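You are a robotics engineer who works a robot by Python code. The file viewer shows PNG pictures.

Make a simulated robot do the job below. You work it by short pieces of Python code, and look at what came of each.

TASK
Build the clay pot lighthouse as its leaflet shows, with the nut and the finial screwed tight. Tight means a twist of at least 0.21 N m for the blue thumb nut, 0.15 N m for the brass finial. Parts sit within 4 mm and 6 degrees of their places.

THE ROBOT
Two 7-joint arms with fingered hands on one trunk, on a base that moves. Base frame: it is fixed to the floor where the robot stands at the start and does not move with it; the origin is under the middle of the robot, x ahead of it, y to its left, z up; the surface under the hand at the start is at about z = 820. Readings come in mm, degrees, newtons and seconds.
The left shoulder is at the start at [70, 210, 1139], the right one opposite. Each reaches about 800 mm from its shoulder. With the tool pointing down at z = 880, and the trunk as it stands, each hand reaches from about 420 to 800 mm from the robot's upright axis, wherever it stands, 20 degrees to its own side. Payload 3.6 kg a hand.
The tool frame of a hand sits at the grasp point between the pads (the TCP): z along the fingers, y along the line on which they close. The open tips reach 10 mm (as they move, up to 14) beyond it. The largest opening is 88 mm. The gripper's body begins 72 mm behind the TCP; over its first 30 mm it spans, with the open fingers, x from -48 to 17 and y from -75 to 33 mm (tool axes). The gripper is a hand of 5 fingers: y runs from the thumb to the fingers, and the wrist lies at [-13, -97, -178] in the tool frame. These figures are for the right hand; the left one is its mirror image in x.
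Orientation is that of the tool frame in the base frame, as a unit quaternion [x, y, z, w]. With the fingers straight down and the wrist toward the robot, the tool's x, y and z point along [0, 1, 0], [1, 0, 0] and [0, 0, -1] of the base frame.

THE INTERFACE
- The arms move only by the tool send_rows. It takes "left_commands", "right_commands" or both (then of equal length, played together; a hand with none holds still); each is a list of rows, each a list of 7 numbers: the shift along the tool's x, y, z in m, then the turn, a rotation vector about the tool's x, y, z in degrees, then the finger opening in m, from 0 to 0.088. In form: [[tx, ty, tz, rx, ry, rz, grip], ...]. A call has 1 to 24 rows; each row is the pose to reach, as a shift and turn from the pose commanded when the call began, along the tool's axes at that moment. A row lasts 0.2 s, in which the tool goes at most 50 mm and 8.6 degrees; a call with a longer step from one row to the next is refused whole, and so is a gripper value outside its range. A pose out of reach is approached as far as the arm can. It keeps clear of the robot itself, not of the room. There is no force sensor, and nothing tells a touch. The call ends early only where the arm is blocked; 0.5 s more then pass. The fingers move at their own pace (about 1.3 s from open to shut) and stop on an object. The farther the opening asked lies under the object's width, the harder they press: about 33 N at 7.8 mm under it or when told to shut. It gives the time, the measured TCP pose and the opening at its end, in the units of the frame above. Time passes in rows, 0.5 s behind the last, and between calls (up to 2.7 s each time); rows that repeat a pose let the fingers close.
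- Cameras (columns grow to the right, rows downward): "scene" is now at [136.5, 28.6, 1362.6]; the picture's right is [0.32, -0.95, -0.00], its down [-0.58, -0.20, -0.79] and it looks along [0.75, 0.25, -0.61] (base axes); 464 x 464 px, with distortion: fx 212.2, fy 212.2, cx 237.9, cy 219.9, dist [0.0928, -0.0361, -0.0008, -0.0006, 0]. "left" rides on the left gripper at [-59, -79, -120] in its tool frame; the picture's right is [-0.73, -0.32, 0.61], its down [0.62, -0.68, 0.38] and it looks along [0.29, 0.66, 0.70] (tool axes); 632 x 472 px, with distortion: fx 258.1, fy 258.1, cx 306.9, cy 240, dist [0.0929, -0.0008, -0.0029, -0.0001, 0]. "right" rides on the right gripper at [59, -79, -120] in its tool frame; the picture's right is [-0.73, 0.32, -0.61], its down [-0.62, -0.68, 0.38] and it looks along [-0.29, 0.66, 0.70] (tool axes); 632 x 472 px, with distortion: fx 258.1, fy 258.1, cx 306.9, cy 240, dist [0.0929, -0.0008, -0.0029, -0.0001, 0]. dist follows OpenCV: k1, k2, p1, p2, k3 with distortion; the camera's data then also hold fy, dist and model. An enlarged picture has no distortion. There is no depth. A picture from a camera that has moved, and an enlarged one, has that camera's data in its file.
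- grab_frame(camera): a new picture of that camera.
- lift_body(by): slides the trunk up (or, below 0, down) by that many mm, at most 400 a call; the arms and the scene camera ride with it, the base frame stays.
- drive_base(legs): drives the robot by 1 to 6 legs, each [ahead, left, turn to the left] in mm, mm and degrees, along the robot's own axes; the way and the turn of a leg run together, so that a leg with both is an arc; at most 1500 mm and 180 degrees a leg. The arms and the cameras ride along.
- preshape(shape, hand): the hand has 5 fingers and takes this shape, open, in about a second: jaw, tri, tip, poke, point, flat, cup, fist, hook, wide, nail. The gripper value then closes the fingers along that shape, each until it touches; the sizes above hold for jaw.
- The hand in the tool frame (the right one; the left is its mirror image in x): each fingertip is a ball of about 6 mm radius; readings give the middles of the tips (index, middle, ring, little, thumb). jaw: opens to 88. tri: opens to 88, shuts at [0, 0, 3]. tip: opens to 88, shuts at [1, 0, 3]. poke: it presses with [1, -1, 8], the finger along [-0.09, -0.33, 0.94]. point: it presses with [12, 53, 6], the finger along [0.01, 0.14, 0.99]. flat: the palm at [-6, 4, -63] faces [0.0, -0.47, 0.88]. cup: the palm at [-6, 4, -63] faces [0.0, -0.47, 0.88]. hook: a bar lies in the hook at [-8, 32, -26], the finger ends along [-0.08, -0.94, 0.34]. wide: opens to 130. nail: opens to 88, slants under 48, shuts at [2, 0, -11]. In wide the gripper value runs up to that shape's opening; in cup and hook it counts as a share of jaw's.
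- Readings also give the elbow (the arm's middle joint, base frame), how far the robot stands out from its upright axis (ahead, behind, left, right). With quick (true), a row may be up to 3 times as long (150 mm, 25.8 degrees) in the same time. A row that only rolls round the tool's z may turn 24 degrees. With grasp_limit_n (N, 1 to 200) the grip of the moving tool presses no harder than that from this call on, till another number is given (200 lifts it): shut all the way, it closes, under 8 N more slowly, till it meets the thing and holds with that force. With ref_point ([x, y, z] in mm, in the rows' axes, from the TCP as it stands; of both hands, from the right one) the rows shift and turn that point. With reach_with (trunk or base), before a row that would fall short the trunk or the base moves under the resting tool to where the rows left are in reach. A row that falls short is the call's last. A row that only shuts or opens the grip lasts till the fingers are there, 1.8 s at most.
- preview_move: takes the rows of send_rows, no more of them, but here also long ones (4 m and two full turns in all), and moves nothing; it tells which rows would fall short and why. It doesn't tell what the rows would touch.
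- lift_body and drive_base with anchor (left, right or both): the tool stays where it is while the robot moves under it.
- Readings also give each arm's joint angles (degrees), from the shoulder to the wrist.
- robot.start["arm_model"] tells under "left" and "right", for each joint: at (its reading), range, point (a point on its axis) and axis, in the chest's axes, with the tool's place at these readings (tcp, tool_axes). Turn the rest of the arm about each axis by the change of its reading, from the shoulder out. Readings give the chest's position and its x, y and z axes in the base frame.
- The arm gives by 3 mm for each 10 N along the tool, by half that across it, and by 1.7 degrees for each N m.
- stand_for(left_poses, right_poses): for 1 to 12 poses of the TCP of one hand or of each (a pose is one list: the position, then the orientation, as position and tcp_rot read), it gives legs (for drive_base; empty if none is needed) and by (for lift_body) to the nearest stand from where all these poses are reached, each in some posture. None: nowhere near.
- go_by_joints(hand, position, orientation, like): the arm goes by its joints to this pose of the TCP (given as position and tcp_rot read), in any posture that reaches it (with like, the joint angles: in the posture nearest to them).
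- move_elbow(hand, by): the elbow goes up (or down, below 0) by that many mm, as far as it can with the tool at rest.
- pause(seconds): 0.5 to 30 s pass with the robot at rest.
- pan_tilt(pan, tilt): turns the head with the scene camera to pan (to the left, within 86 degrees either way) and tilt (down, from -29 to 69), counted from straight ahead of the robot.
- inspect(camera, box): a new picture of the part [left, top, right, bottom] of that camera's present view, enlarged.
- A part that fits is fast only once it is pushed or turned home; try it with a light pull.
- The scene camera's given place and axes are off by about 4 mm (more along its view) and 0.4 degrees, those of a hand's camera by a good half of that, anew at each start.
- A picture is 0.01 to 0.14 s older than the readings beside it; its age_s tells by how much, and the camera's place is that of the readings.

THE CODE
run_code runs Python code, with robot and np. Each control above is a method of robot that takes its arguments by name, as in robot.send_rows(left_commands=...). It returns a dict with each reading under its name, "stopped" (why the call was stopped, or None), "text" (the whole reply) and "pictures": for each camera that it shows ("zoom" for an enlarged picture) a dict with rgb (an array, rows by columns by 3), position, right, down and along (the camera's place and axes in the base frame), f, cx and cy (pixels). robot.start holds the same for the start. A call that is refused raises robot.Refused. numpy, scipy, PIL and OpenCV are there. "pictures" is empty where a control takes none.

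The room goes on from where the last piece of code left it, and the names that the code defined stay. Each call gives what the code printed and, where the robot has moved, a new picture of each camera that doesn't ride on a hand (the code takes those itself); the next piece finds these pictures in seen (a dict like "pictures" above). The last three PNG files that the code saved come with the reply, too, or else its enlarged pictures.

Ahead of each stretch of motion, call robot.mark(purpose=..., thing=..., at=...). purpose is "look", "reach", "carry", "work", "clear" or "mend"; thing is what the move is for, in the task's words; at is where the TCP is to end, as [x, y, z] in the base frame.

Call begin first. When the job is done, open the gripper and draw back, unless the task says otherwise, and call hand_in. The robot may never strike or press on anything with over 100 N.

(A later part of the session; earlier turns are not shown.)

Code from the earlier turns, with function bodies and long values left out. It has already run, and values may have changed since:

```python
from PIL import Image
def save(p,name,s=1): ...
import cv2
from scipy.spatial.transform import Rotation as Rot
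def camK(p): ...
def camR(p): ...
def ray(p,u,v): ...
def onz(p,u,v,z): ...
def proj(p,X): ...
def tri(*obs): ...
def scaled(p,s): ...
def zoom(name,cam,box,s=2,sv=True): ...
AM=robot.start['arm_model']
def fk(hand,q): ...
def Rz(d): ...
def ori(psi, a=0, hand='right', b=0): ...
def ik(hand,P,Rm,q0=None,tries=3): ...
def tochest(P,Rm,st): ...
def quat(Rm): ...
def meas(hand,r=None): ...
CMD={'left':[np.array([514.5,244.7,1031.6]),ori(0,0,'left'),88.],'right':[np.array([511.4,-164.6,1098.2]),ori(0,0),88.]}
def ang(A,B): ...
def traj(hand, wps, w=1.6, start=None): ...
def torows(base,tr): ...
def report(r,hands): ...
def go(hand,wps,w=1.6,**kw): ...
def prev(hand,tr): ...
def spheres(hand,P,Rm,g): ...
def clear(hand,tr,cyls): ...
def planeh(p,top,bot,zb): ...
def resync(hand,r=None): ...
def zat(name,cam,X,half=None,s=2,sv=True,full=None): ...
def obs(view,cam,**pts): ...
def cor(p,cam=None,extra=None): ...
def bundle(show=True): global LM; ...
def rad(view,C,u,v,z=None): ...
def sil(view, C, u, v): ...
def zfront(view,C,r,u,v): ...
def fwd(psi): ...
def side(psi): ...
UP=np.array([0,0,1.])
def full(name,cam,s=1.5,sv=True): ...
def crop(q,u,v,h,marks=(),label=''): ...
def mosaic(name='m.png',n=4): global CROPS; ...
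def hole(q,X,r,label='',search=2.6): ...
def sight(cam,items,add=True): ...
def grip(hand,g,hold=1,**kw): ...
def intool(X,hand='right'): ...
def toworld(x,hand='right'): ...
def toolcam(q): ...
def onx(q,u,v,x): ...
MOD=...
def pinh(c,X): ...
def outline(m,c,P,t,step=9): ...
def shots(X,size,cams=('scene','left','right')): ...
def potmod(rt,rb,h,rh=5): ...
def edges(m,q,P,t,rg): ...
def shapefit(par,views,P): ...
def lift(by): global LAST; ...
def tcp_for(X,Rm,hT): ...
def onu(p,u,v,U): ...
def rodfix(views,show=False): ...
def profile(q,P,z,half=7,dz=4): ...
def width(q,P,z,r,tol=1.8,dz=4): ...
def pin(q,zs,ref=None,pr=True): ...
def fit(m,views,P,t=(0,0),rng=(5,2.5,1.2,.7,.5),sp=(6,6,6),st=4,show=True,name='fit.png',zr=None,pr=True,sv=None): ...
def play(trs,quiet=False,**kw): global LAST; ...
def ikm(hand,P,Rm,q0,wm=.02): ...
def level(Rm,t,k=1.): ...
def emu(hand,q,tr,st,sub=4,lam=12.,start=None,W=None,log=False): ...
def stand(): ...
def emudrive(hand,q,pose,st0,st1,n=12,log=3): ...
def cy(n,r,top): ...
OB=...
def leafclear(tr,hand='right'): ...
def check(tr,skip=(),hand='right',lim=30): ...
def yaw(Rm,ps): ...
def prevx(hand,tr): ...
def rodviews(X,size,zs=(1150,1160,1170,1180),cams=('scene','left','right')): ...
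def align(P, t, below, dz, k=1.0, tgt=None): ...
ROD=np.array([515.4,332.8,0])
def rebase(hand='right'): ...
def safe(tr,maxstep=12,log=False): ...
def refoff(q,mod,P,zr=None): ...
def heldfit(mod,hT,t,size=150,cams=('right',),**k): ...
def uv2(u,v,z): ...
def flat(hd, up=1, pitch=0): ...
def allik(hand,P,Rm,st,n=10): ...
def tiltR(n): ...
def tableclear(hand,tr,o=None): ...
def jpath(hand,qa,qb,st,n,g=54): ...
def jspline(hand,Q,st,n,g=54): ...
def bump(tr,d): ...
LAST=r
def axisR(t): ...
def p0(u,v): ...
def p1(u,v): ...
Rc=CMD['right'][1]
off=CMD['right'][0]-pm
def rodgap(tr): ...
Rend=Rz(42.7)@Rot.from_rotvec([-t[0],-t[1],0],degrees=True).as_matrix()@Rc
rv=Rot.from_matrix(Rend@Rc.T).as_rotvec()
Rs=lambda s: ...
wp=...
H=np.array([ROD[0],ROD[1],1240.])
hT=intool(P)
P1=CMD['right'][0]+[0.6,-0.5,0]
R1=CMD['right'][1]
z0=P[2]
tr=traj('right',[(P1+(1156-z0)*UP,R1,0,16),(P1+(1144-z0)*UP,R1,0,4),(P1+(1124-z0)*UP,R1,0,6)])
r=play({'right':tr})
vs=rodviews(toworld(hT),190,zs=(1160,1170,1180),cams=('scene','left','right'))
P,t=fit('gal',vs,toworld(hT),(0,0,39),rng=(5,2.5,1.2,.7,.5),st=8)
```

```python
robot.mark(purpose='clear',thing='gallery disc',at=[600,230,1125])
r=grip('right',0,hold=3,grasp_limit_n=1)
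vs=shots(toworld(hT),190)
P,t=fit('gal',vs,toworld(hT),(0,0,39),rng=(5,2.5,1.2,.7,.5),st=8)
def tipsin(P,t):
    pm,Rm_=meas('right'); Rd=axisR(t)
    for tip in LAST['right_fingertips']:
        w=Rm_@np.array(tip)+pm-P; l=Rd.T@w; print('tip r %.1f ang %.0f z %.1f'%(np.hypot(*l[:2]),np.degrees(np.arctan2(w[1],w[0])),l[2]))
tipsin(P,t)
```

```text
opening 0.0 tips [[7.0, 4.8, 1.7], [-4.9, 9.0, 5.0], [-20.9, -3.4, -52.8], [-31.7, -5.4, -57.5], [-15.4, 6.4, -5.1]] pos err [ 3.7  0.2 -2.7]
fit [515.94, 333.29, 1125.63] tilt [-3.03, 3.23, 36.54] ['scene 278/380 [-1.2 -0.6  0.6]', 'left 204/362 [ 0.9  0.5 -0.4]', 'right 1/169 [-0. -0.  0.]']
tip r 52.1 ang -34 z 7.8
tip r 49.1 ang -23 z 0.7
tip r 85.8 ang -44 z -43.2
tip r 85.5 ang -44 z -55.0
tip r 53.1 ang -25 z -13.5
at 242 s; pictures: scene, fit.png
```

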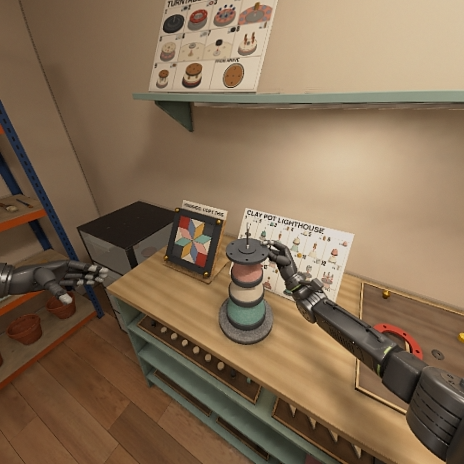

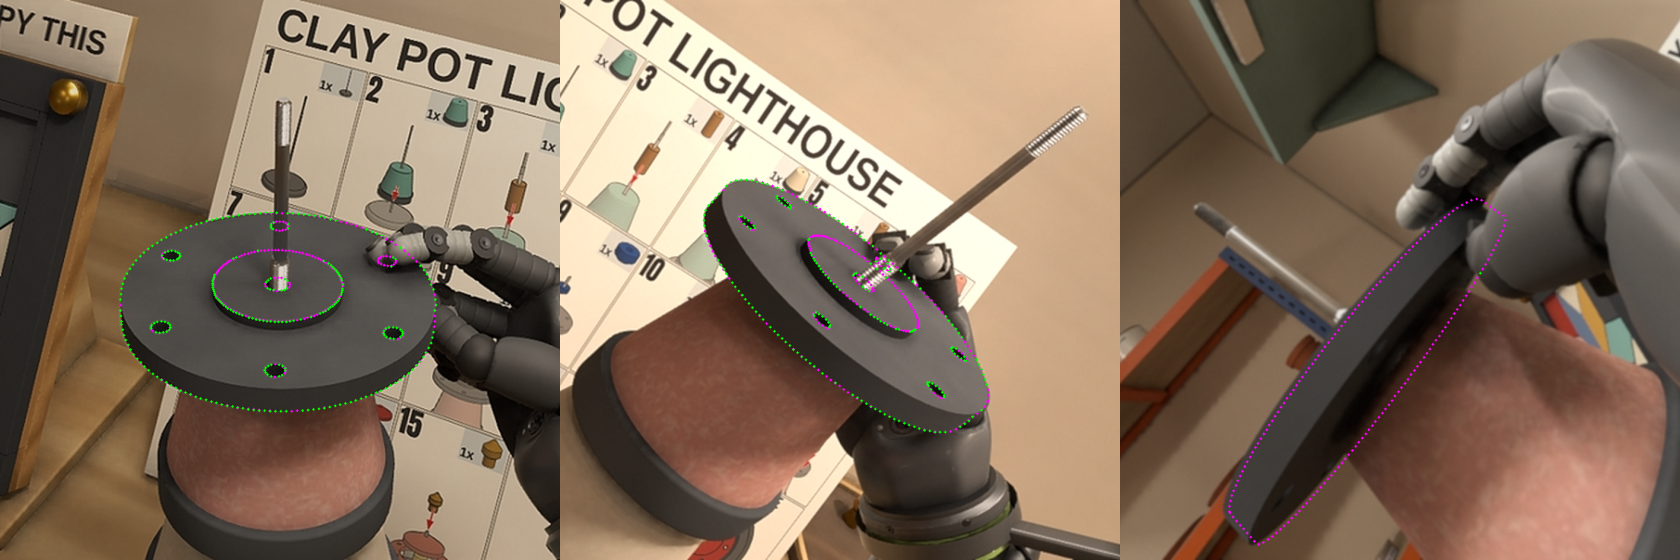

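```python
resync('right') if False else None
Pc,Rc,_=CMD['right']; pm,Rm_=meas('right')
piv=np.array([-10,7.7,0.]); Wp=pm+Rm_@piv-[0,0,1.5]; out=np.r_[(Wp-ROD)[:2],0]; out/=np.linalg.norm(out)
tr=[]
for k,(a,g,o_) in enumerate(((8,12,0),(16,25,0),(24,38,2),(32,48,6),(38,52,16),(40,52,34),(40,52,55),(40,52,70))):
    R_=Rc@Rz(-a); pv=piv*max(0,1-a/32.)+np.array([-3,0,0])*min(1,a/32.)
    tr.append((Wp+out*o_-R_@pv,R_,g))
for Pp,Rm,g in tr: print(Pp.round(1),[np.round((Pp+Rm@np.array(x))[2]-1116.5,1) for x in((7,g/2+6,3),(-8,g/2+6,3),(0,-g/2-6,2))])
check(tr,skip=('disc',)); safe(tr)
r=play({'right':tr},grasp_limit_n=5); print(r['right_fingertips'])
G0=np.array([ROD[0],ROD[1],1124.3])
vs=rodviews(G0,190,zs=(1160,1170,1180),cams=('scene','left','right'))
P,t=fit('gal',vs,G0,(0,0,37),rng=(5,2.5,1.2,.7,.5),st=8); print(P[:2]-ROD[:2])
```

```text
[ 556.4  305.8 1121.1] [np.float64(15.9), np.float64(3.6), np.float64(1.3)]
[ 557.5  307.5 1119.5] [np.float64(18.3), np.float64(6.8), np.float64(-4.6)]
[ 560.9  308.3 1118.6] [np.float64(22.3), np.float64(11.9), np.float64(-11.1)]
[ 566.5  308.1 1118.2] [np.float64(26.9), np.float64(17.8), np.float64(-17.0)]
[ 575.4  304.1 1118. ] [np.float64(29.4), np.float64(21.3), np.float64(-20.4)]
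[ 591.8  296.9 1117.9] [np.float64(29.7), np.float64(22.0), np.float64(-21.1)]
[ 611.1  288.5 1117.9] [np.float64(29.7), np.float64(22.0), np.float64(-21.1)]
[ 624.8  282.5 1117.9] [np.float64(29.7), np.float64(22.0), np.float64(-21.1)]
near: {'rod': 26, 'tower2': 27, 'tower3': -6} leaflet/wall (30, 218) floor 80
emu step 35.7 err 40.1 end [ 54.  -0. -32.  21.   1.  72. 101.]
8 rows; right hand would fall short: row 3, 4, 5, 6, 7, 8 (row 3: the arm is stretched; short by 4.0 mm and 8.0 degrees; the last pose is in reach with the trunk moved by -250.0 mm; with reach_with the robot looks for a place from which the rows are in reach)
Traceback (most recent call last):
  File "code118", line 9, in <module>
    check(tr,skip=('disc',)); safe(tr)
                              ~~~~^^^^
  File "code68", line 3, in safe
    o=emu('right',LAST['right_joint angles'],tr,stand(),log=log); a,b=max(x[2] for x in o),max(x[1] for x in o); print('emu step %.1f err %.1f end'%(a,b),o[-1][0].round()); prevx('right',tr); assert a<maxstep and b<2
                                                                                                                                                                                                       ^^^^^^^^^^^^^^^^^
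AssertionError
at 242 s; pictures: scene
```

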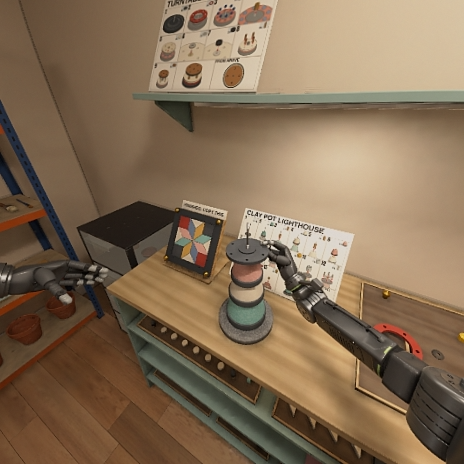

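```python
w_=np.array([3,105,178.]); w_/=np.linalg.norm(w_); out=Rz(-48)@[1,0,0]
tr=[]
for k,(a,g,o_) in enumerate(((8,12,0),(16,25,0),(24,38,2),(32,48,6),(40,52,16),(45,52,34),(47,52,58),(47,52,78))):
    R_=Rc@Rot.from_rotvec(-a*w_,degrees=True).as_matrix(); pv=piv*max(0,1-a/32.)+np.array([-3,0,0])*min(1,a/32.)
    tr.append((Wp+out*o_-R_@pv,R_,g))
for Pp,Rm,g in tr: print(Pp.round(1),[(float(np.round((Pp+Rm@np.array(x))[2]-1116.5,1)),float(np.round(np.hypot(*(Pp+Rm@np.array(x)-ROD)[:2])))) for x in((7,g/2+6,3),(-8,g/2+6,3),(0,-g/2-6,2))])
check(tr,skip=('disc',)); safe(tr)
r=play({'right':tr},grasp_limit_n=5); print(r['right_fingertips'])
G0=np.array([ROD[0],ROD[1],1124.3])
vs=rodviews(G0,190,zs=(1160,1170,1180),cams=('scene','left','right'))
P,t=fit('gal',vs,G0,(0,0,37),rng=(5,2.5,1.2,.7,.5),st=8); print(P[:2]-ROD[:2])
```

```text
[ 556.2  306.2 1121.5] [(16.2, 54.0), (3.3, 53.0), (1.8, 41.0)]
[ 557.3  308.2 1120.1] [(18.5, 58.0), (6.0, 60.0), (-3.8, 38.0)]
[ 560.2  308.3 1119.1] [(22.4, 64.0), (10.4, 68.0), (-10.2, 37.0)]
[ 564.8  306.7 1118.6] [(26.8, 71.0), (15.6, 77.0), (-16.2, 39.0)]
[ 571.1  299.4 1118.4] [(29.9, 78.0), (19.7, 85.0), (-20.5, 49.0)]
[ 583.   286.1 1118.2] [(31.0, 93.0), (21.5, 100.0), (-22.3, 67.0)]
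[ 599.   268.3 1118.2] [(31.3, 115.0), (22.1, 122.0), (-23.0, 91.0)]
[ 612.3  253.5 1118.2] [(31.3, 134.0), (22.1, 141.0), (-23.0, 111.0)]
near: {'rod': 27, 'tower3': -5} leaflet/wall (73, 244) floor 128
emu step 7.0 err 0.0 end [ 58.  15. -71.  37.  35.  61.  81.]
8 rows; every row is in reach
right t 244.7 pos [ 611.4  254.1 1115.8] err [-0.9  0.6 -2.4] rot err [0.0, 0.06, 0.22] open 53.0 q [58.5, 15.4, -72.9, 37.0, 37.6, 61.7, 80.8] elb [424.4, -112.1, 1119.2]
stopped: None | chest [3.4, -48.5, 1269.1] base [2.9, -47.7, 29.7]
[[7.1, 32.8, 3.4], [-8.3, 31.8, 2.2], [-20.9, -5.7, -46.6], [-31.3, -7.3, -52.2], [-0.3, -32.8, 3.5]]
pin scene 0.17 n 3 spread 0.25
pin left 0.9 n 3 spread 0.03
pin failed right [[0.75, 2.45], [-0.3, 3.5], [0.8, 2.45]]
fit [514.99, 332.57, 1124.11] tilt [-0.08, 0.16, 40.79] ['scene 284/380 [-0.7 -0.4  0.2]', 'left 219/360 [ 0.8 -0.1 -1.1]', 'right 66/143 [-0.1  0.2  0.5]']
[-0.4 -0.2]
at 245 s; pictures: scene, fit.png
```

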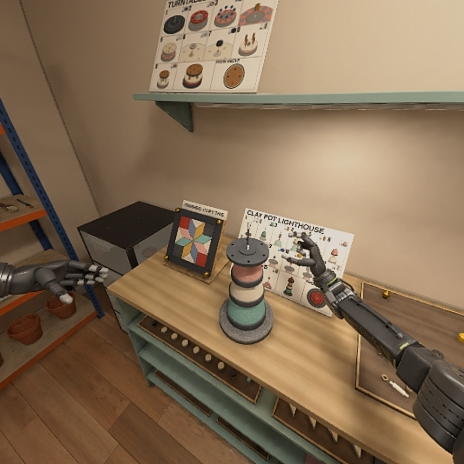

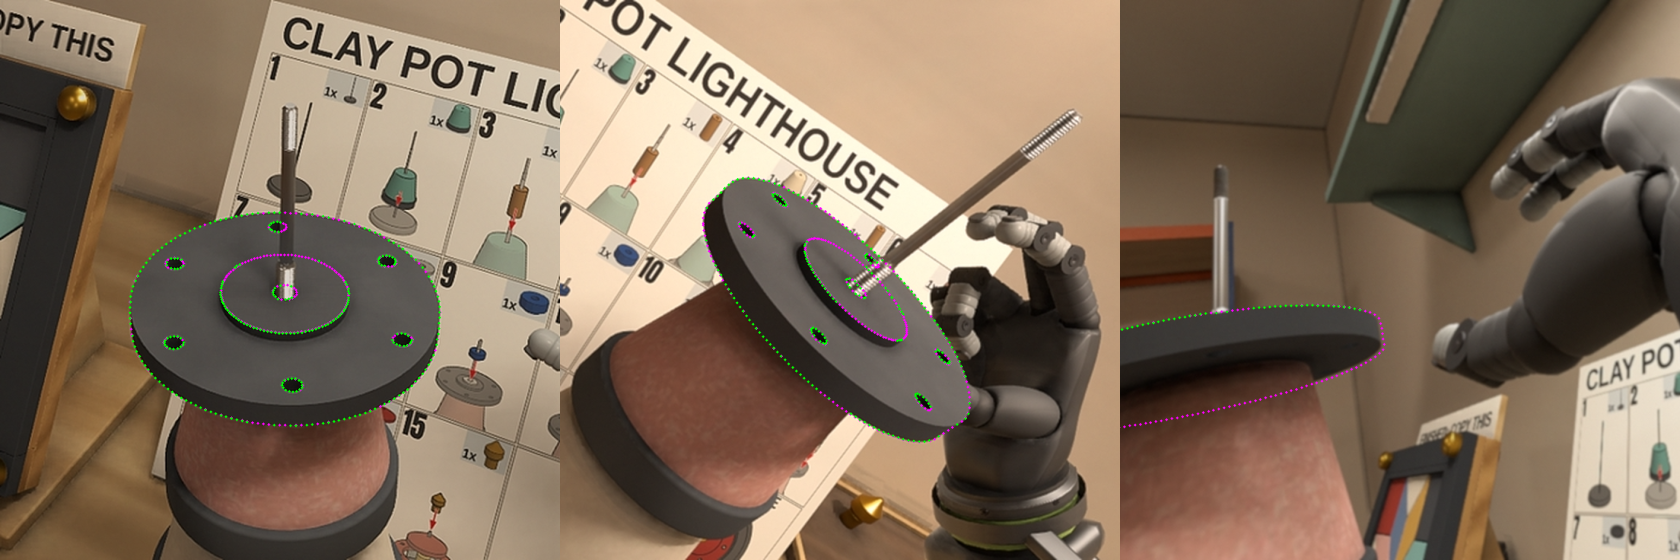

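```python
GAL=P.copy(); OB.pop('disc'); OB['gal']=(ROD[0],ROD[1],62,1110,1120); OB['boss']=(ROD[0],ROD[1],25.5,1110,1124)
def sweep(Pt,a,st,psi0=60,hand='right',q0=(85,25,-110,80,30,-50,110),lim=8):
    q,e=ikm(hand,*tochest(Pt,ori(psi0,a,hand),st),np.array(q0,float))
    if e>1: return None
    lo,hi=np.array(AM[hand]['range']).T; res=[]
    for sg in(-1,1):
        tr=[(Pt,ori(psi0+sg*10*k,a,hand),0) for k in range(1,19)]
        o=emu(hand,q,tr,st,sub=1,start=[Pt,ori(psi0,a,hand)]); k=0
        for x in o:
            if x[1]>1 or x[2]>22 or x[0][3]<20: break
            k+=1
        res.append(psi0+sg*10*k)
    return res,q.round()
Pt=np.array([ROD[0],ROD[1],1140.])
import time; t0=time.time()
for b in ((122,-34,30),(100,60,30),(90,150,20),(70,250,10),(90,150,45),(50,400,10)):
    for z in (1270,1340,1400):
        print(b,z,sweep(Pt,25,(*b,z)))
print(time.time()-t0)
```

```text
(122, -34, 30) 1270 ([-30, 110], array([ 91.,  17., -87.,  89.,  79., -51.,  55.]))
(122, -34, 30) 1340 ([-30, 110], array([ 88.,  17., -95.,  89.,  74., -42.,  58.]))
(122, -34, 30) 1400 ([-30, 60], array([  83.,   15., -100.,   86.,   69.,  -36.,   59.]))
(100, 60, 30) 1270 ([-50, 120], array([ 93.,  35., -89., 106.,  82., -49.,  54.]))
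(100, 60, 30) 1340 ([-20, 60], array([  92.,   34., -100.,  106.,   75.,  -38.,   58.]))
(100, 60, 30) 1400 ([10, 60], array([  88.,   32., -106.,  103.,   68.,  -32.,   61.]))
(90, 150, 20) 1270 ([-30, 120], array([ 89.,  37., -84., 110.,  88., -52.,  42.]))
(90, 150, 20) 1340 ([-20, 130], array([ 87.,  37., -95., 109.,  82., -41.,  43.]))
(90, 150, 20) 1400 ([60, 60], array([  87.,   35., -105.,  106.,   77.,  -31.,   45.]))
(70, 250, 10) 1270 ([-40, 110], array([ 88.,  40., -83., 108., 100., -53.,  24.]))
(70, 250, 10) 1340 ([60, 120], array([ 90.,  39., -98., 107., 100., -40.,  20.]))
(70, 250, 10) 1400 ([60, 130], array([ 79.,  38., -95., 104.,  92., -38.,  18.]))
(90, 150, 45) 1270 ([30, 130], array([ 99.,  76., -95., 131.,  85., -49.,  52.]))
(90, 150, 45) 1340 ([20, 60], array([  96.,   75., -107.,  131.,   72.,  -39.,   56.]))
(90, 150, 45) 1400 ([10, 60], array([  98.,   71., -121.,  127.,   58.,  -28.,   65.]))
(50, 400, 10) 1270 ([30, 110], array([ 110.,   62., -111.,  110.,  128.,  -50.,   -7.]))
(50, 400, 10) 1340 ([40, 120], array([  93.,   62., -102.,  110.,  119.,  -46.,   -9.]))
(50, 400, 10) 1400 ([50, 120], array([ 82.,  61., -99., 107., 114., -42., -12.]))
2.8695762157440186
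at 245 s; pictures: none, as the robot has not moved
```

```python
parts={'washer':((782,-170,830),5),'nut':((827,-390,838),25),'lamp':((886,-227,843),20),'glass':((669,-399,872),0),'p2':((619,-115,858),0),'p6':((661,-324,858),0),'ring':((726,-72,850),0),'roof':((911,-326,835),0),'finial':((920,-17,850),0)}
for z in (1270,1220):
    for n,(X_,a) in parts.items():
        print(z,n,sweep(np.array(X_,float),a,(122,-34,30,z),psi0=0,q0=(50,30,-60,70,60,-40,40)))
print(sweep(Pt,25,(122,-34,30,1220)))
for a in (0,):
  for z in (1220,1270,1340):
    print('rod a0',z,sweep(Pt+[0,0,90],a,(122,-34,30,z)),sweep(Pt+[0,0,10],a,(122,-34,30,z)))
print('25 high',sweep(Pt+[0,0,90],25,(122,-34,30,1270)))
```

```text
1270 washer ([-40, 20], array([ 26.,  64., -54.,  85.,  30., -41.,  72.]))
1270 nut ([0, 0], array([ 29.,  54.,  -8.,  15., 106., -50., -45.]))
1270 lamp ([0, 0], array([ 33.,  50., -31.,  41.,  81., -34.,   1.]))
1270 glass ([-160, 120], array([  55.,  102., -109.,  100.,    7.,  -16.,  103.]))
1270 p2 ([-10, 50], array([ 50.,  71., -96., 123.,  12., -69., 109.]))
1270 p6 ([-70, 30], array([ 36.,  96., -91., 109.,   4., -30., 111.]))
1270 ring ([-20, 50], array([ 45.,  59., -77.,  99.,  22., -63.,  90.]))
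1270 roof None
1270 finial None
1220 washer ([-40, 20], array([ 26.,  69., -50.,  93.,  35., -47.,  70.]))
1220 nut ([-10, 0], array([  8.,  61.,   1.,  42., 102., -48., -24.]))
1220 lamp ([0, 0], array([ 29.,  54., -22.,  54.,  71., -41.,  12.]))
1220 glass ([-80, 110], array([  52.,  110., -100.,  107.,   30.,  -18.,   80.]))
1220 p2 ([-10, 50], array([  70.,   75., -110.,  130.,   19.,  -72.,  109.]))
1220 p6 ([-60, 120], array([ 38., 104., -87., 116.,  15., -31., 100.]))
1220 ring ([-20, 50], array([ 64.,  64., -94., 106.,  30., -64.,  94.]))
1220 roof ([-50, 0], array([ 42.,  53., -31.,  34.,  61., -40.,  -0.]))
1220 finial ([-10, 20], array([ 63.,  27., -64.,  31.,  41., -47.,  44.]))
([-30, 110], array([ 93.,  16., -81.,  88.,  82., -58.,  53.]))
rod a0 1220 ([0, 130], array([123.,   4., -99.,  77.,  97., -65.,  47.])) ([0, 140], array([ 113.,    6., -100.,   85.,   84.,  -62.,   55.]))
rod a0 1270 ([0, 140], array([ 117.,    6., -100.,   83.,   89.,  -62.,   52.])) ([0, 140], array([106.,   7., -99.,  88.,  75., -61.,  59.]))
rod a0 1340 ([0, 140], array([108.,   7., -99.,  88.,  77., -61.,  58.])) ([0, 150], array([  97.,    7., -101.,   89.,   64.,  -60.,   63.]))
25 high ([-30, 100], array([ 97.,  15., -79.,  85.,  86., -61.,  52.]))
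at 245 s; pictures: none, as the robot has not moved
```

```python
S1=(122,-34,30); st=stand(); qn=np.array(LAST['right_joint angles'])
WASH=np.array([782,-170,830.]); Pw=WASH+[-119,-14,85]; Rw=ori(5,0)
for q0 in ((40,60,-70,95,25,-50,85),):
    qt,e=ikm('right',*tochest(Pw,Rw,st),np.array(q0,float)); print(qt.round(),e)
for via in ((qn+qt)/2,(qn+qt)/2+[5,8,0,10,0,8,0]):
    tr=jspline('right',[qn,via,qt],st,22,g=52); tr[-1]=(Pw,Rw,52)
    print([np.round(t_[0]).tolist() for t_ in tr[::3]], max(ang(a[1],b[1]) for a,b in zip(tr[:-1],tr[1:])),max(np.linalg.norm(a[0]-b[0]) for a,b in zip(tr[:-1],tr[1:])))
    check(tr,lim=60); o=emu('right',qn,tr,st,log=5)
```

```text
[ 41.  74. -63.  97.  39. -50.  66.] 0.0020857139333413065
[[621.0, 249.0, 1111.0], [654.0, 227.0, 1078.0], [688.0, 185.0, 1032.0], [713.0, 120.0, 983.0], [719.0, 39.0, 942.0], [708.0, -49.0, 917.0], [687.0, -127.0, 910.0], [663.0, -184.0, 915.0]] 6.392851188020146 31.094803005921793
near: {'ring': 52, 'p2': 42, 'p3': 33, 'p4': 45, 'gal': 56} leaflet/wall (-8, 187) floor 72
   [ 58.  17. -73.  39.  38.  59.  80.] err 0 step 3 [ 423. -123. 1118.]
   [ 55.  29. -73.  51.  41.  37.  76.] err 0 step 5 [ 433. -188. 1117.]
   [ 50.  45. -69.  67.  44.   6.  68.] err 0 step 7 [ 427. -274. 1126.]
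   [ 44.  60. -64.  83.  39. -25.  68.] err 0 step 5 [ 405. -352. 1152.]
   [ 44.  72. -67.  96.  39. -47.  67.] err 0 step 3 [ 385. -400. 1193.]
   [ 44.  75. -67.  98.  39. -49.  68.] err 0 step 3 [ 379. -409. 1201.]
[[621.0, 246.0, 1118.0], [651.0, 214.0, 1118.0], [681.0, 168.0, 1114.0], [702.0, 112.0, 1093.0], [714.0, 45.0, 1043.0], [710.0, -37.0, 981.0], [690.0, -119.0, 935.0], [663.0, -184.0, 915.0]] 7.511111225239064 34.76093085850409
near: {'p2': 57, 'p3': 39, 'p4': 45, 'gal': 56} leaflet/wall (27, 196) floor 78
   [ 58.  18. -73.  39.  38.  59.  80.] err 0 step 2 [ 425. -125. 1120.]
   [ 58.  34. -72.  57.  39.  42.  77.] err 0 step 4 [ 443. -209. 1135.]
   [ 56.  53. -70.  77.  42.  15.  70.] err 0 step 6 [ 433. -306. 1162.]
   [ 47.  65. -64.  90.  39. -20.  68.] err 0 step 6 [ 403. -370. 1175.]
   [ 46.  73. -69.  96.  39. -46.  68.] err 0 step 4 [ 385. -401. 1197.]
   [ 45.  75. -69.  98.  39. -49.  68.] err 0 step 3 [ 380. -408. 1203.]
at 245 s; pictures: none, as the robot has not moved
```

```python
Pw=WASH+[-119,-14,100]; Rc=CMD['right'][1]; rv=Rot.from_matrix(Rw@Rc.T).as_rotvec(); Rs=lambda s:Rot.from_rotvec(rv*s).as_matrix()@Rc
tr=traj('right',[([635,170,1095],Rs(.2),52,40),([655,20,1015],Rs(.6),52,40),(Pw,Rw,40,40)])
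check(tr,lim=60); safe(tr,log=5)
robot.mark(purpose='reach',thing='washer',at=WASH.tolist())
r=play({'right':tr})
print(emudrive('left',LAST['left_joint angles'],CMD['left'],stand(),(*S1,stand()[3]),log=6) is None)
```

```text
near: {'p3': 53, 'p4': 58, 'gal': 54} leaflet/wall (71, 244) floor 92
   [ 57.  20. -73.  44.  38.  57.  79.] err 0 step 7 [ 426. -137. 1117.]
   [ 48.  52. -65.  87.  48.  12.  64.] err 0 step 8 [ 419. -314. 1140.]
   [ 34.  66. -48. 102.  42. -26.  65.] err 0 step 6 [ 385. -385. 1160.]
   [ 33.  74. -52. 101.  40. -51.  64.] err 0 step 4 [ 372. -413. 1192.]
   [ 33.  75. -53. 100.  40. -53.  63.] err 0 step 2 [ 372. -413. 1192.]
emu step 12.8 err 0.0 end [ 33.  75. -53. 100.  40. -53.  63.]
17 rows; every row is in reach
Traceback (most recent call last):
  File "code123", line 3, in <module>
    check(tr,lim=60); safe(tr,log=5)
                      ~~~~^^^^^^^^^^
  File "code68", line 3, in safe
    o=emu('right',LAST['right_joint angles'],tr,stand(),log=log); a,b=max(x[2] for x in o),max(x[1] for x in o); print('emu step %.1f err %.1f end'%(a,b),o[-1][0].round()); prevx('right',tr); assert a<maxstep and b<2
                                                                                                                                                                                                       ^^^^^^^^^^^^^^^^^
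AssertionError
at 245 s; pictures: scene
```

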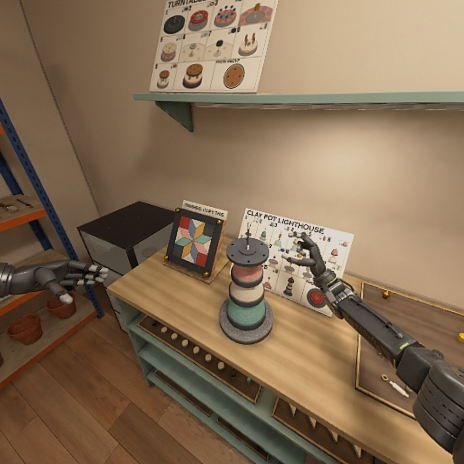

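```python
safe(tr,14)
robot.mark(purpose='reach',thing='washer',at=WASH.tolist())
r=play({'right':tr})
o=emudrive('left',LAST['left_joint angles'],CMD['left'],stand(),(*S1,stand()[3]),log=6)
```

```text
emu step 12.8 err 0.0 end [ 33.  75. -53. 100.  40. -53.  63.]
17 rows; every row is in reach
right t 249.3 pos [ 663.2 -182.6  927.8] err [ 0.2  1.4 -2.2] rot err [-0.17, 0.15, 0.11] open 40.7 q [33.3, 73.8, -52.2, 99.6, 39.6, -53.6, 62.9] elb [376.1, -411.3, 1188.8]
stopped: None | chest [3.3, -48.6, 1269.1] base [2.9, -47.7, 29.7]
   [ 116.  106. -115.  103.  138.  -56.   19.] err 0 step 2 [-233.  407. 1232.]
   [ 115.  116. -110.  106.  136.  -64.   18.] err 0 step 2 [-266.  373. 1214.]
   [ 114.  123. -106.  106.  136.  -72.   15.] err 0 step 1 [-287.  344. 1203.]
at 249 s; pictures: scene
```

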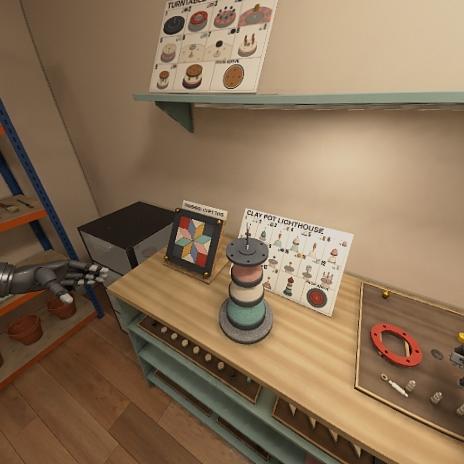

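```python
st0=stand(); d=Rz(-st0[2])@[S1[0]-st0[0],S1[1]-st0[1],0]
r=robot.drive_base(legs=[[float(d[0]),float(d[1]),0]],anchor='left'); LAST=r; print(r['stopped'],stand(),r['left_position'],r['right_position'],r['left_joint angles'])
st1=stand(); A=Rz(st1[2]-st0[2]); CMD['right'][0]=A@(CMD['right'][0]-[st0[0],st0[1],0])+[st1[0],st1[1],0]; CMD['right'][1]=A@CMD['right'][1]; resync('left')
print(CMD['right'][0],meas('right')[0])
r=robot.preshape(shape='nail',hand='right'); LAST=r; print(r['right_opening'],r['right_fingertips'])
vs=shots(WASH,70); Image.fromarray(np.hstack([cv2.resize(q['rgb'],(int(560*q['rgb'].shape[1]/q['rgb'].shape[0]),560)) for q in vs])).save('a.png')
```

```text
None (122.4, -37.9, 29.7, 1266.9) [176.1, 494.4, 1153.2] [782.3, -170.0, 928.0] [113.1, 122.7, -105.3, 105.8, 137.0, -71.5, 15.2]
[ 782.5 -174.2  930. ] [ 782.3 -170.   928. ]
80.0 [[-0.1, 47.2, 3.1], [-8.0, -2.2, -37.5], [-20.9, -5.7, -46.6], [-30.5, -6.7, -51.1], [-0.3, -48.8, 2.3]]
at 256 s; pictures: scene
```

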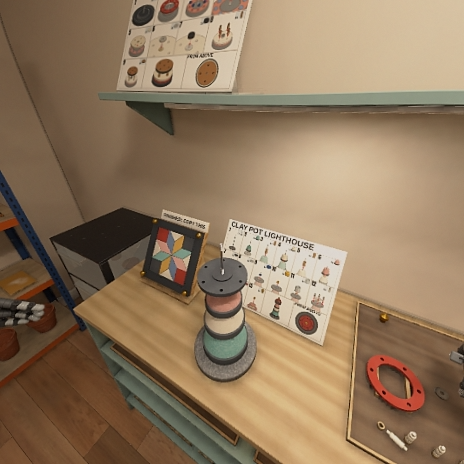

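```python
rebase('right')
robot.mark(purpose='look',thing='washer',at=CMD['right'][0].tolist())
r=robot.pan_tilt(pan=-38,tilt=40); LAST=r
def strip(vs,name='s.png',h=560):
    ims=[]
    for q in vs:
        im=q['rgb']
        if im.shape[1]>im.shape[0]: o=(im.shape[1]-im.shape[0])//2; im=im[:,o:o+im.shape[0]]
        ims.append(cv2.resize(im,(h,h),interpolation=cv2.INTER_AREA))
    Image.fromarray(np.hstack(ims)).save(name)
MOD['washer']=dict(pieces=[[(14,0),(14,-2.7)]],circ=[(4.6,0)])
vs=shots(WASH,70); strip(vs)
P,t=fit('washer',vs,WASH,(0,0),st=.5)
```

```text
fit [782.86, -171.98, 831.14] tilt [-0.03, -0.21] ['scene 31/42 [-1.1 -0.  -0.8]', 'left 26/46 [ 0.6  0.6 -0.2]', 'right 130/177 [ 0.2 -0.1  0.3]']
at 261 s; pictures: scene, s.png, fit.png
```

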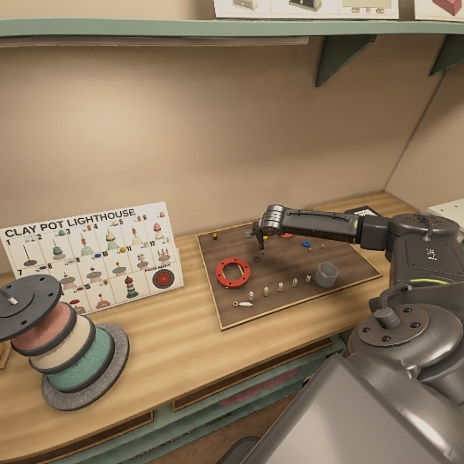

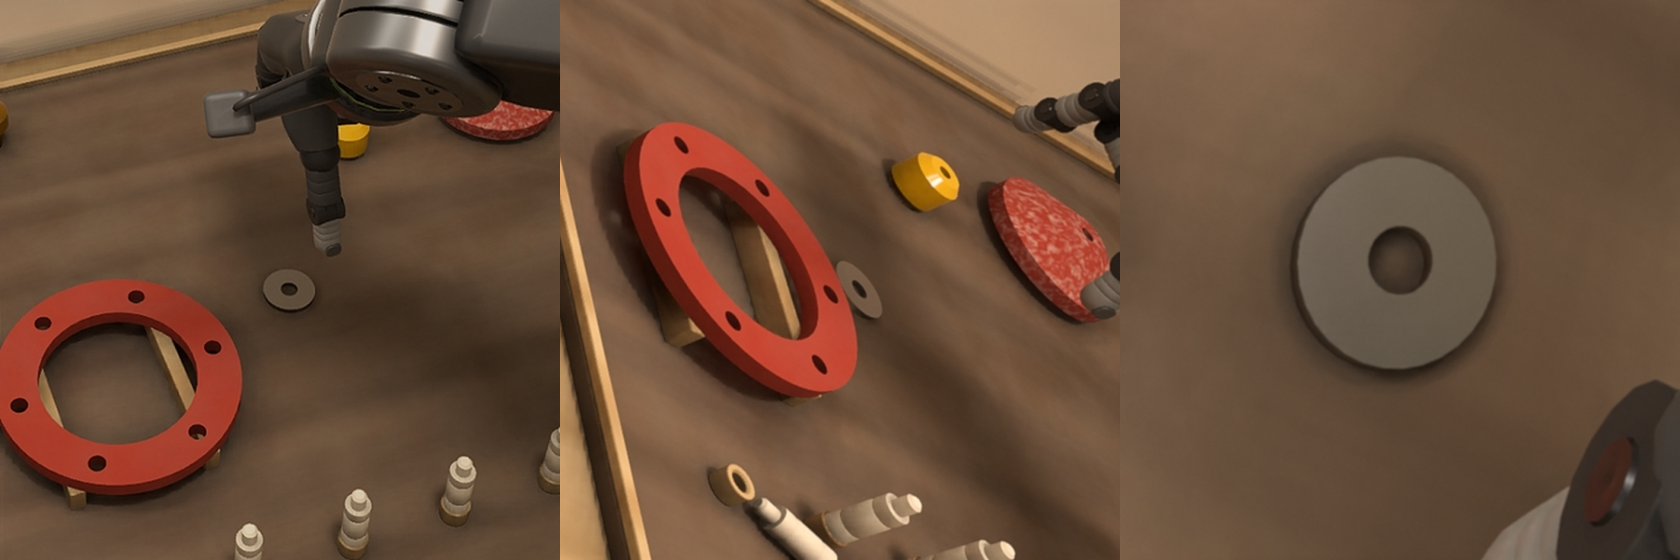

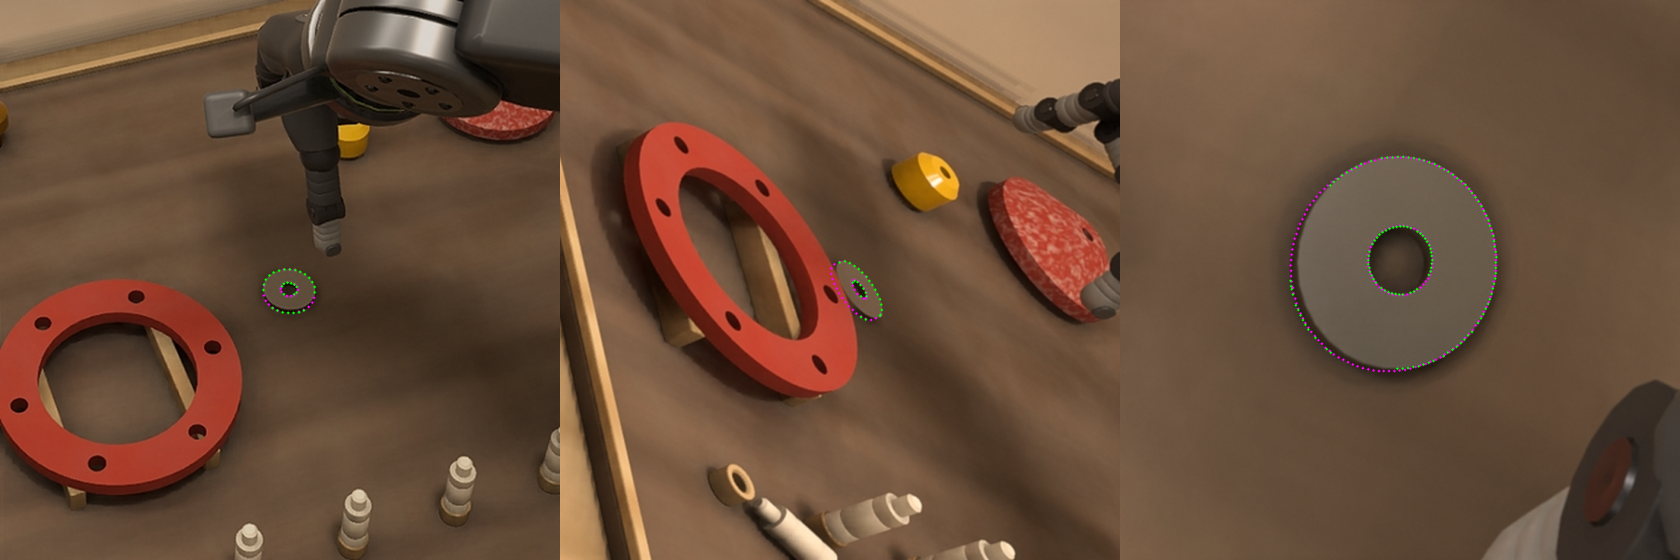

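```python
WASH=P.copy(); Rw=ori(5,0)
robot.mark(purpose='reach',thing='washer',at=[WASH[0],WASH[1],826])
tr=traj('right',[([WASH[0],WASH[1],860],Rw,38,28),([WASH[0],WASH[1],834],Rw,38,12)]); tr=[(a,b,38) for a,b,_ in tr]; safe(tr); r=play({'right':tr}); print(r['right_fingertips'])
def tipsw(idx=(0,4)): return [toworld(np.array(LAST['right_fingertips'][i])) for i in idx]
print(tipsw())
vs=shots(WASH,70); P,t=fit('washer',vs,WASH,(0,0),st=.5)
```

```text
emu step 3.1 err 0.0 end [ 28.  65. -55.  87.  30. -44.  66.]
7 rows; every row is in reach
right t 263.6 pos [ 781.8 -172.3  834.2] err [-1.1 -0.3  0.2] rot err [-0.17, 0.15, 0.11] open 38.7 q [27.6, 64.5, -54.2, 86.8, 30.4, -44.2, 65.4] elb [492.8, -374.3, 1139.3]
stopped: None | chest [121.6, -37.0, 1266.9] base [122.4, -37.8, 29.7]
[[0.9, 24.9, -10.7], [-7.3, -3.1, -38.9], [-21.7, -5.7, -45.9], [-30.9, -7.7, -51.9], [0.2, -25.8, -11.4]]
[array([ 806.5, -169.2,  844.8]), array([ 756.1, -174.4,  845.7])]
fit [782.24, -171.72, 830.81] tilt [-0.1, -0.17] ['scene 24/42 [-0.5 -0.2 -0.4]', 'left 24/46 [0.9 0.6 0.4]', 'right 148/183 [-0.  -0.1  0. ]']
at 264 s; pictures: scene, fit.png
```

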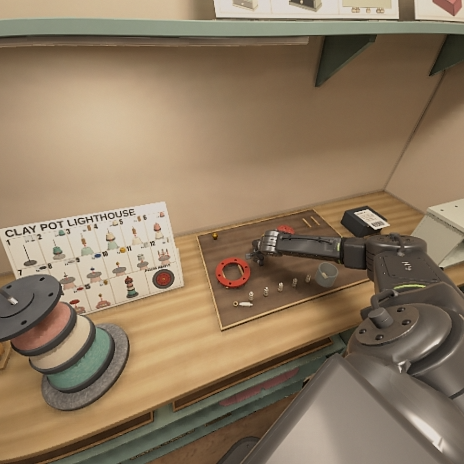

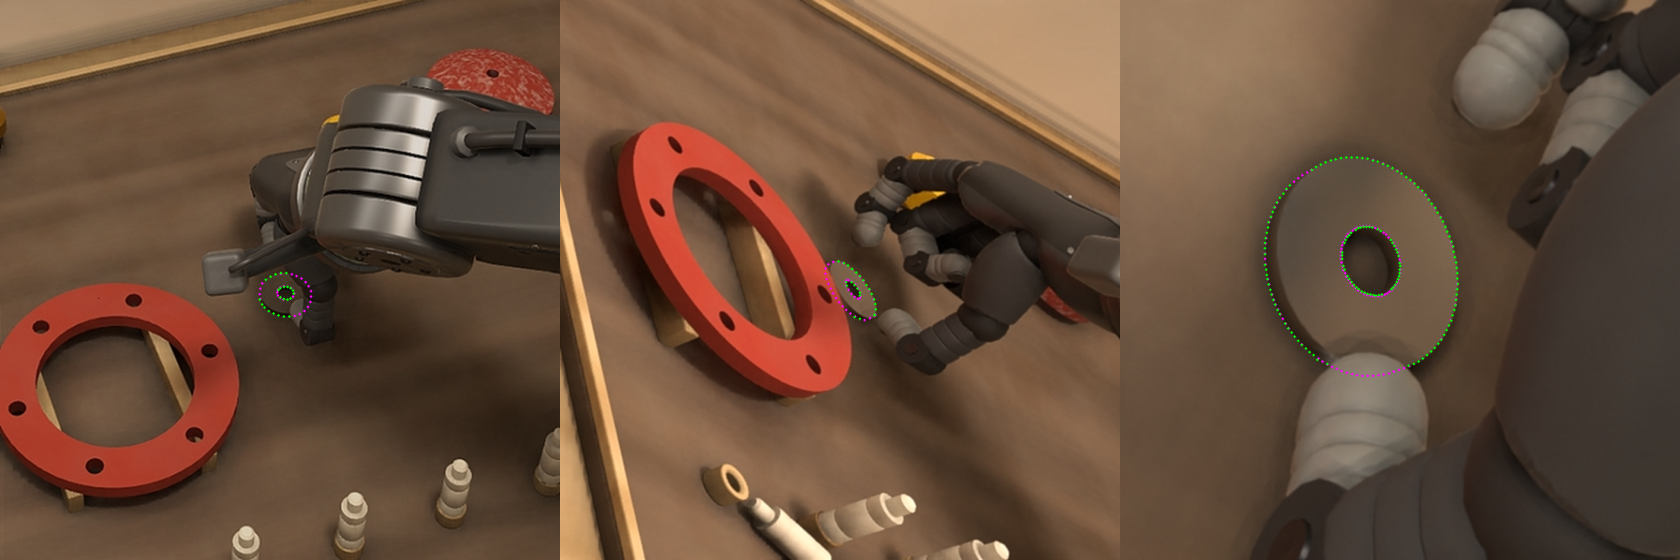

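```python
Pc=CMD['right'][0]+[1.0,0,0]
r=play({'right':traj('right',[(Pc-11.5*UP,Rw,38,5)])}); print(tipsw())
r=grip('right',0,hold=2,grasp_limit_n=5); print(tipsw())
robot.mark(purpose='carry',thing='washer',at=[ROD[0],ROD[1],1130])
r=play({'right':traj('right',[(Pc+22*UP,Rw,0,8)])}); print(r['right_fingertips'])
m=np.mean(tipsw(),0); vs=shots(m,70); strip(vs)
P,t=fit('washer',vs,m-3*UP,(0,0),st=10,rng=(8,5,2.5,1.2,.7,.5)); print(intool(P))
```

```text
right t 264.7 pos [ 783.6 -172.3  823.8] err [-0.3 -0.3  1.3] rot err [-0.08, 0.08, 0.11] open 38.9 q [27.2, 63.1, -54.3, 84.6, 29.4, -42.9, 65.3] elb [495.2, -368.2, 1132.4]
stopped: None | chest [122.0, -36.3, 1266.3] base [122.4, -37.9, 29.7]
[array([ 809. , -168.9,  835.2]), array([ 757.9, -174.4,  835.2])]
opening 23.0 tips [[1.8, 16.3, -11.2], [-6.5, -2.9, -40.0], [-21.7, -5.7, -45.9], [-30.9, -7.7, -51.9], [1.0, -20.5, -11.3]] pos err [-1.3  1.   1.1]
[array([ 798.7, -167.7,  834.8]), array([ 762.1, -171.8,  834.9])]
right t 267.6 pos [ 783.6 -170.2  856.8] err [-0.3  1.8  0.8] rot err [-0.17, 0.15, 0.11] open 20.3 q [28.3, 66.7, -53.0, 90.1, 32.5, -46.7, 64.4] elb [491.8, -377.8, 1151.1]
stopped: None | chest [121.6, -36.3, 1267.7] base [122.4, -37.8, 29.7]
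[[1.8, 16.1, -10.1], [-7.2, -2.6, -48.4], [-20.6, -3.7, -52.6], [-31.1, -4.3, -58.9], [2.2, -18.5, -11.0]]
fit [783.83, -170.83, 861.55] tilt [-5.92, 4.69] ['scene 9/42 [-0.5 -0.7 -0.2]', 'left 14/47 [ 0.  -0.3  0.7]', 'right 84/175 [ 0.1  0.2 -0.1]']
[-0.7  0.2 -4.8]
at 268 s; pictures: scene, s.png, fit.png
```

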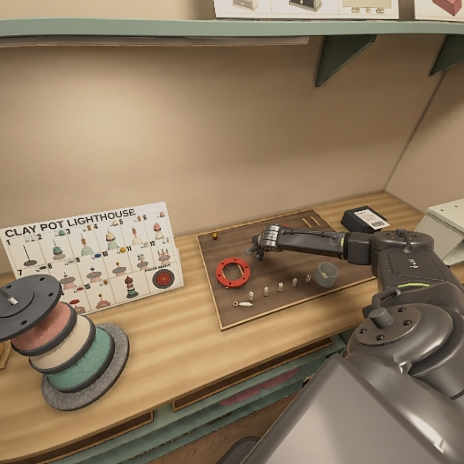

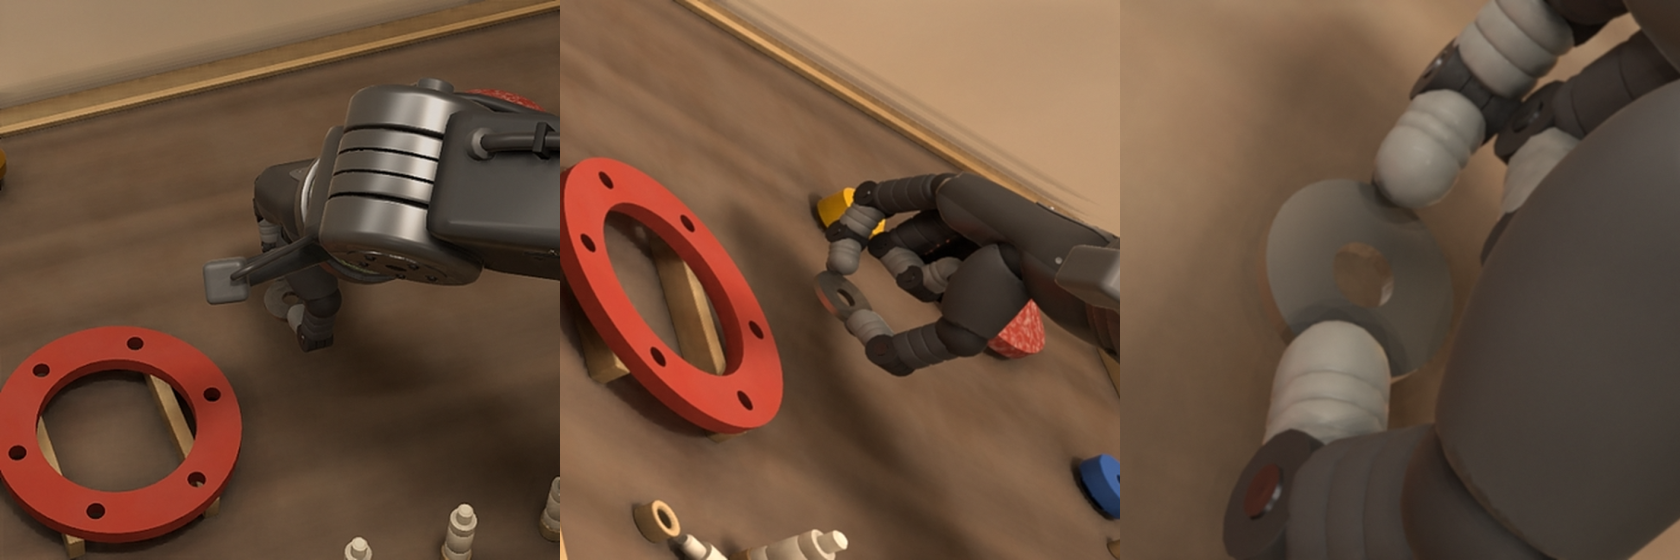

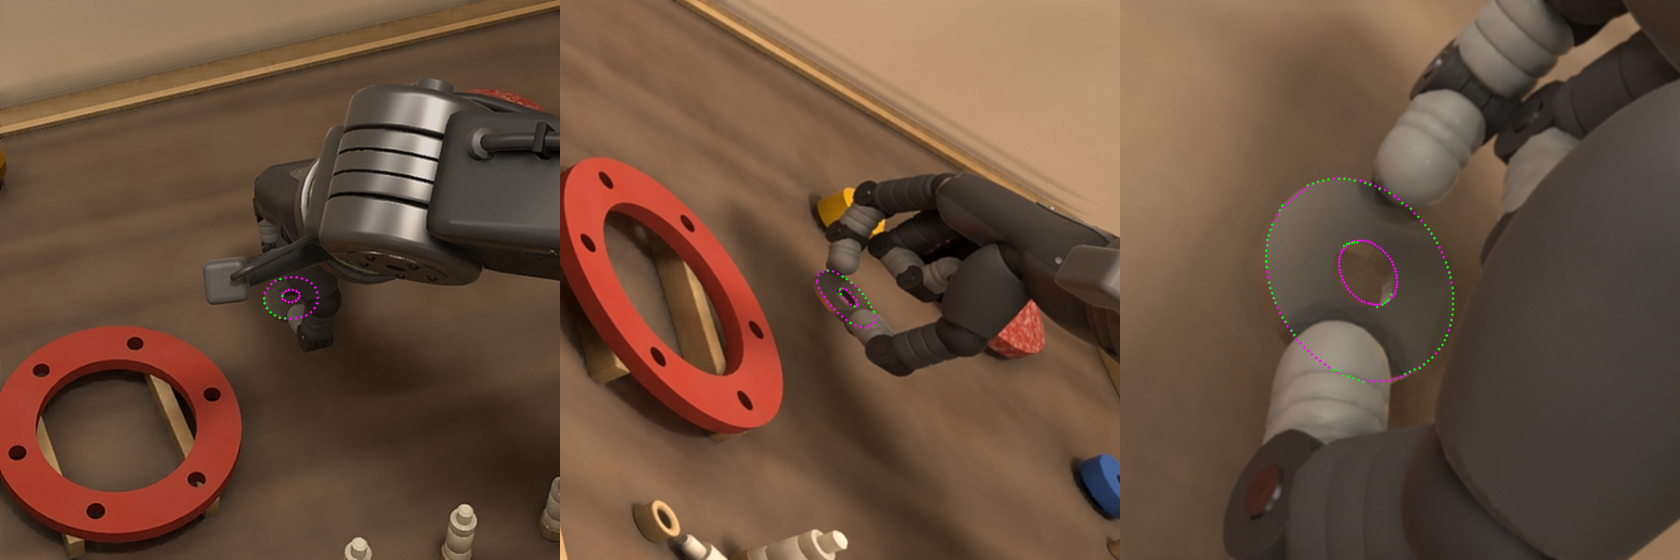

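```python
hT=intool(P); Rh=ori(45,6)
def carry(Rh,Ph,first,g=0,v=42,vr=7,fin=14):
    Rc=CMD['right'][1]; rv=Rot.from_matrix(Rh@Rc.T).as_rotvec(); Rs=lambda s:Rot.from_rotvec(rv*s).as_matrix()@Rc
    return first+[([650,70,1010],Rs(.5),g,v,vr),([555,235,Ph[2]-35],Rs(.9),g,v,vr),(Ph+[10,-35,8],Rh,g,28,vr),(Ph,Rh,g,fin,vr)]
Ph=tcp_for([ROD[0],ROD[1],1224],Rh,hT)
tr=traj('right',carry(Rh,Ph,[([770,-145,915],None,0,25)]),w=2.2); check(tr,lim=60); safe(tr,14,log=4)
tr2=traj('right',[(tcp_for([ROD[0],ROD[1],1185],Rh,hT),Rh,0,10),(tcp_for([ROD[0],ROD[1],1132],ori(45,24),hT),ori(45,24),0,10)],start=tr[-1]); check(tr2); o=emu('right',LAST['right_joint angles'],tr+tr2,stand(),log=100)
```

```text
near: {'ring': 42, 'rod': 1} leaflet/wall (80, 184) floor 24
   [ 29.  67. -53.  91.  33. -48.  65.] err 0 step 1 [ 493. -384. 1153.]
   [ 34.  68. -51. 107.  35. -63.  66.] err 0 step 5 [ 501. -381. 1165.]
   [ 47.  53. -56. 118.  36. -80.  65.] err 0 step 5 [ 538. -311. 1142.]
   [ 86.  40. -84. 117.  54. -81.  77.] err 0 step 7 [ 591. -215. 1252.]
   [101.  21. -83. 103.  69. -81.  73.] err 0 step 5 [ 579. -116. 1327.]
   [103.   7. -82.  87.  71. -80.  69.] err 0 step 3 [ 549.  -48. 1344.]
   [103.   5. -83.  85.  71. -80.  69.] err 0 step 1 [ 543.  -37. 1343.]
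emu step 11.7 err 0.0 end [103.   5. -83.  85.  71. -80.  69.]
23 rows; every row is in reach
near: {'rod': -5, 'tower3': 3, 'gal': -8, 'boss': -12} leaflet/wall (163, 328) floor 284
   [ 29.  67. -53.  91.  33. -48.  65.] err 0 step 1 [ 493. -384. 1153.]
   [ 88.  15. -84.  95.  61. -62.  79.] err 0 step 1 [ 573.  -79. 1260.]
at 268 s; pictures: scene
```

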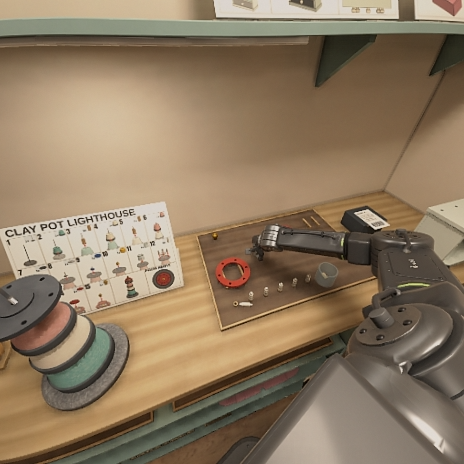

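```python
def carry(Rh,Ph,first,g=0,v=42,vr=7,fin=14,s1=.6,via=[675,70,1010]):
    Rc=CMD['right'][1]; rv=Rot.from_matrix(Rh@Rc.T).as_rotvec(); Rs=lambda s:Rot.from_rotvec(rv*s).as_matrix()@Rc
    return first+[(via,Rs(s1),g,v,vr),([575,235,Ph[2]-35],Rs(.95),g,v,vr),(Ph+[16,-32,8],Rh,g,28,vr),(Ph,Rh,g,fin,vr)]
for psi in (30,60,75):
    Rh=ori(psi,6); Ph=tcp_for([ROD[0],ROD[1],1224],Rh,hT)
    tr=traj('right',carry(Rh,Ph,[([772,-145,915],None,0,25)]),w=2.2); print(psi); check(tr,lim=60); o=emu('right',LAST['right_joint angles'],tr,stand(),log=4)
```

```text
30
near: {'ring': 42, 'rod': 1} leaflet/wall (64, 184) floor 24
   [ 29.  67. -53.  91.  33. -48.  65.] err 0 step 1 [ 493. -384. 1153.]
   [ 35.  67. -51. 106.  35. -63.  66.] err 0 step 5 [ 504. -377. 1163.]
   [ 51.  52. -59. 114.  36. -81.  68.] err 0 step 7 [ 546. -299. 1148.]
   [ 92.  38. -90. 113.  56. -81.  85.] err 0 step 8 [ 593. -202. 1276.]
   [108.  18. -92.  99.  72. -81.  86.] err 0 step 5 [ 566. -104. 1363.]
   [112.   4. -92.  85.  76. -81.  85.] err 0 step 3 [ 529.  -38. 1383.]
   [112.   1. -92.  83.  76. -81.  85.] err 0 step 1 [ 522.  -27. 1381.]
60
near: {'ring': 42, 'rod': 1} leaflet/wall (58, 184) floor 24
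   [ 29.  67. -53.  91.  33. -48.  65.] err 0 step 1 [ 493. -384. 1153.]
   [ 35.  68. -51. 106.  37. -60.  62.] err 0 step 4 [ 503. -380. 1166.]
   [ 47.  54. -53. 113.  43. -72.  49.] err 0 step 4 [ 538. -312. 1145.]
   [ 70.  39. -63. 111.  56. -80.  49.] err 0 step 8 [ 582. -217. 1192.]
   [ 89.  22. -70.  98.  69. -81.  48.] err 0 step 4 [ 585. -117. 1275.]
   [ 94.   8. -71.  86.  69. -80.  49.] err 0 step 2 [ 558.  -49. 1302.]
   [ 95.   6. -72.  84.  69. -80.  49.] err 0 step 1 [ 553.  -39. 1302.]
75
near: {'ring': 42, 'rod': 1} leaflet/wall (52, 184) floor 24
   [ 29.  67. -53.  91.  33. -48.  65.] err 0 step 1 [ 493. -384. 1153.]
   [ 35.  68. -51. 106.  38. -59.  59.] err 0 step 4 [ 503. -381. 1168.]
   [ 48.  55. -54. 111.  49. -67.  40.] err 0 step 5 [ 538. -318. 1150.]
   [ 64.  38. -55. 109.  60. -80.  32.] err 0 step 5 [ 576. -215. 1170.]
   [ 84.  20. -62.  95.  73. -81.  29.] err 0 step 4 [ 583. -113. 1250.]
   [ 89.   7. -64.  83.  73. -80.  29.] err 0 step 2 [ 559.  -47. 1278.]
   [ 89.   5. -65.  81.  72. -79.  29.] err 0 step 1 [ 554.  -37. 1278.]
at 268 s; pictures: none, as the robot has not moved
```

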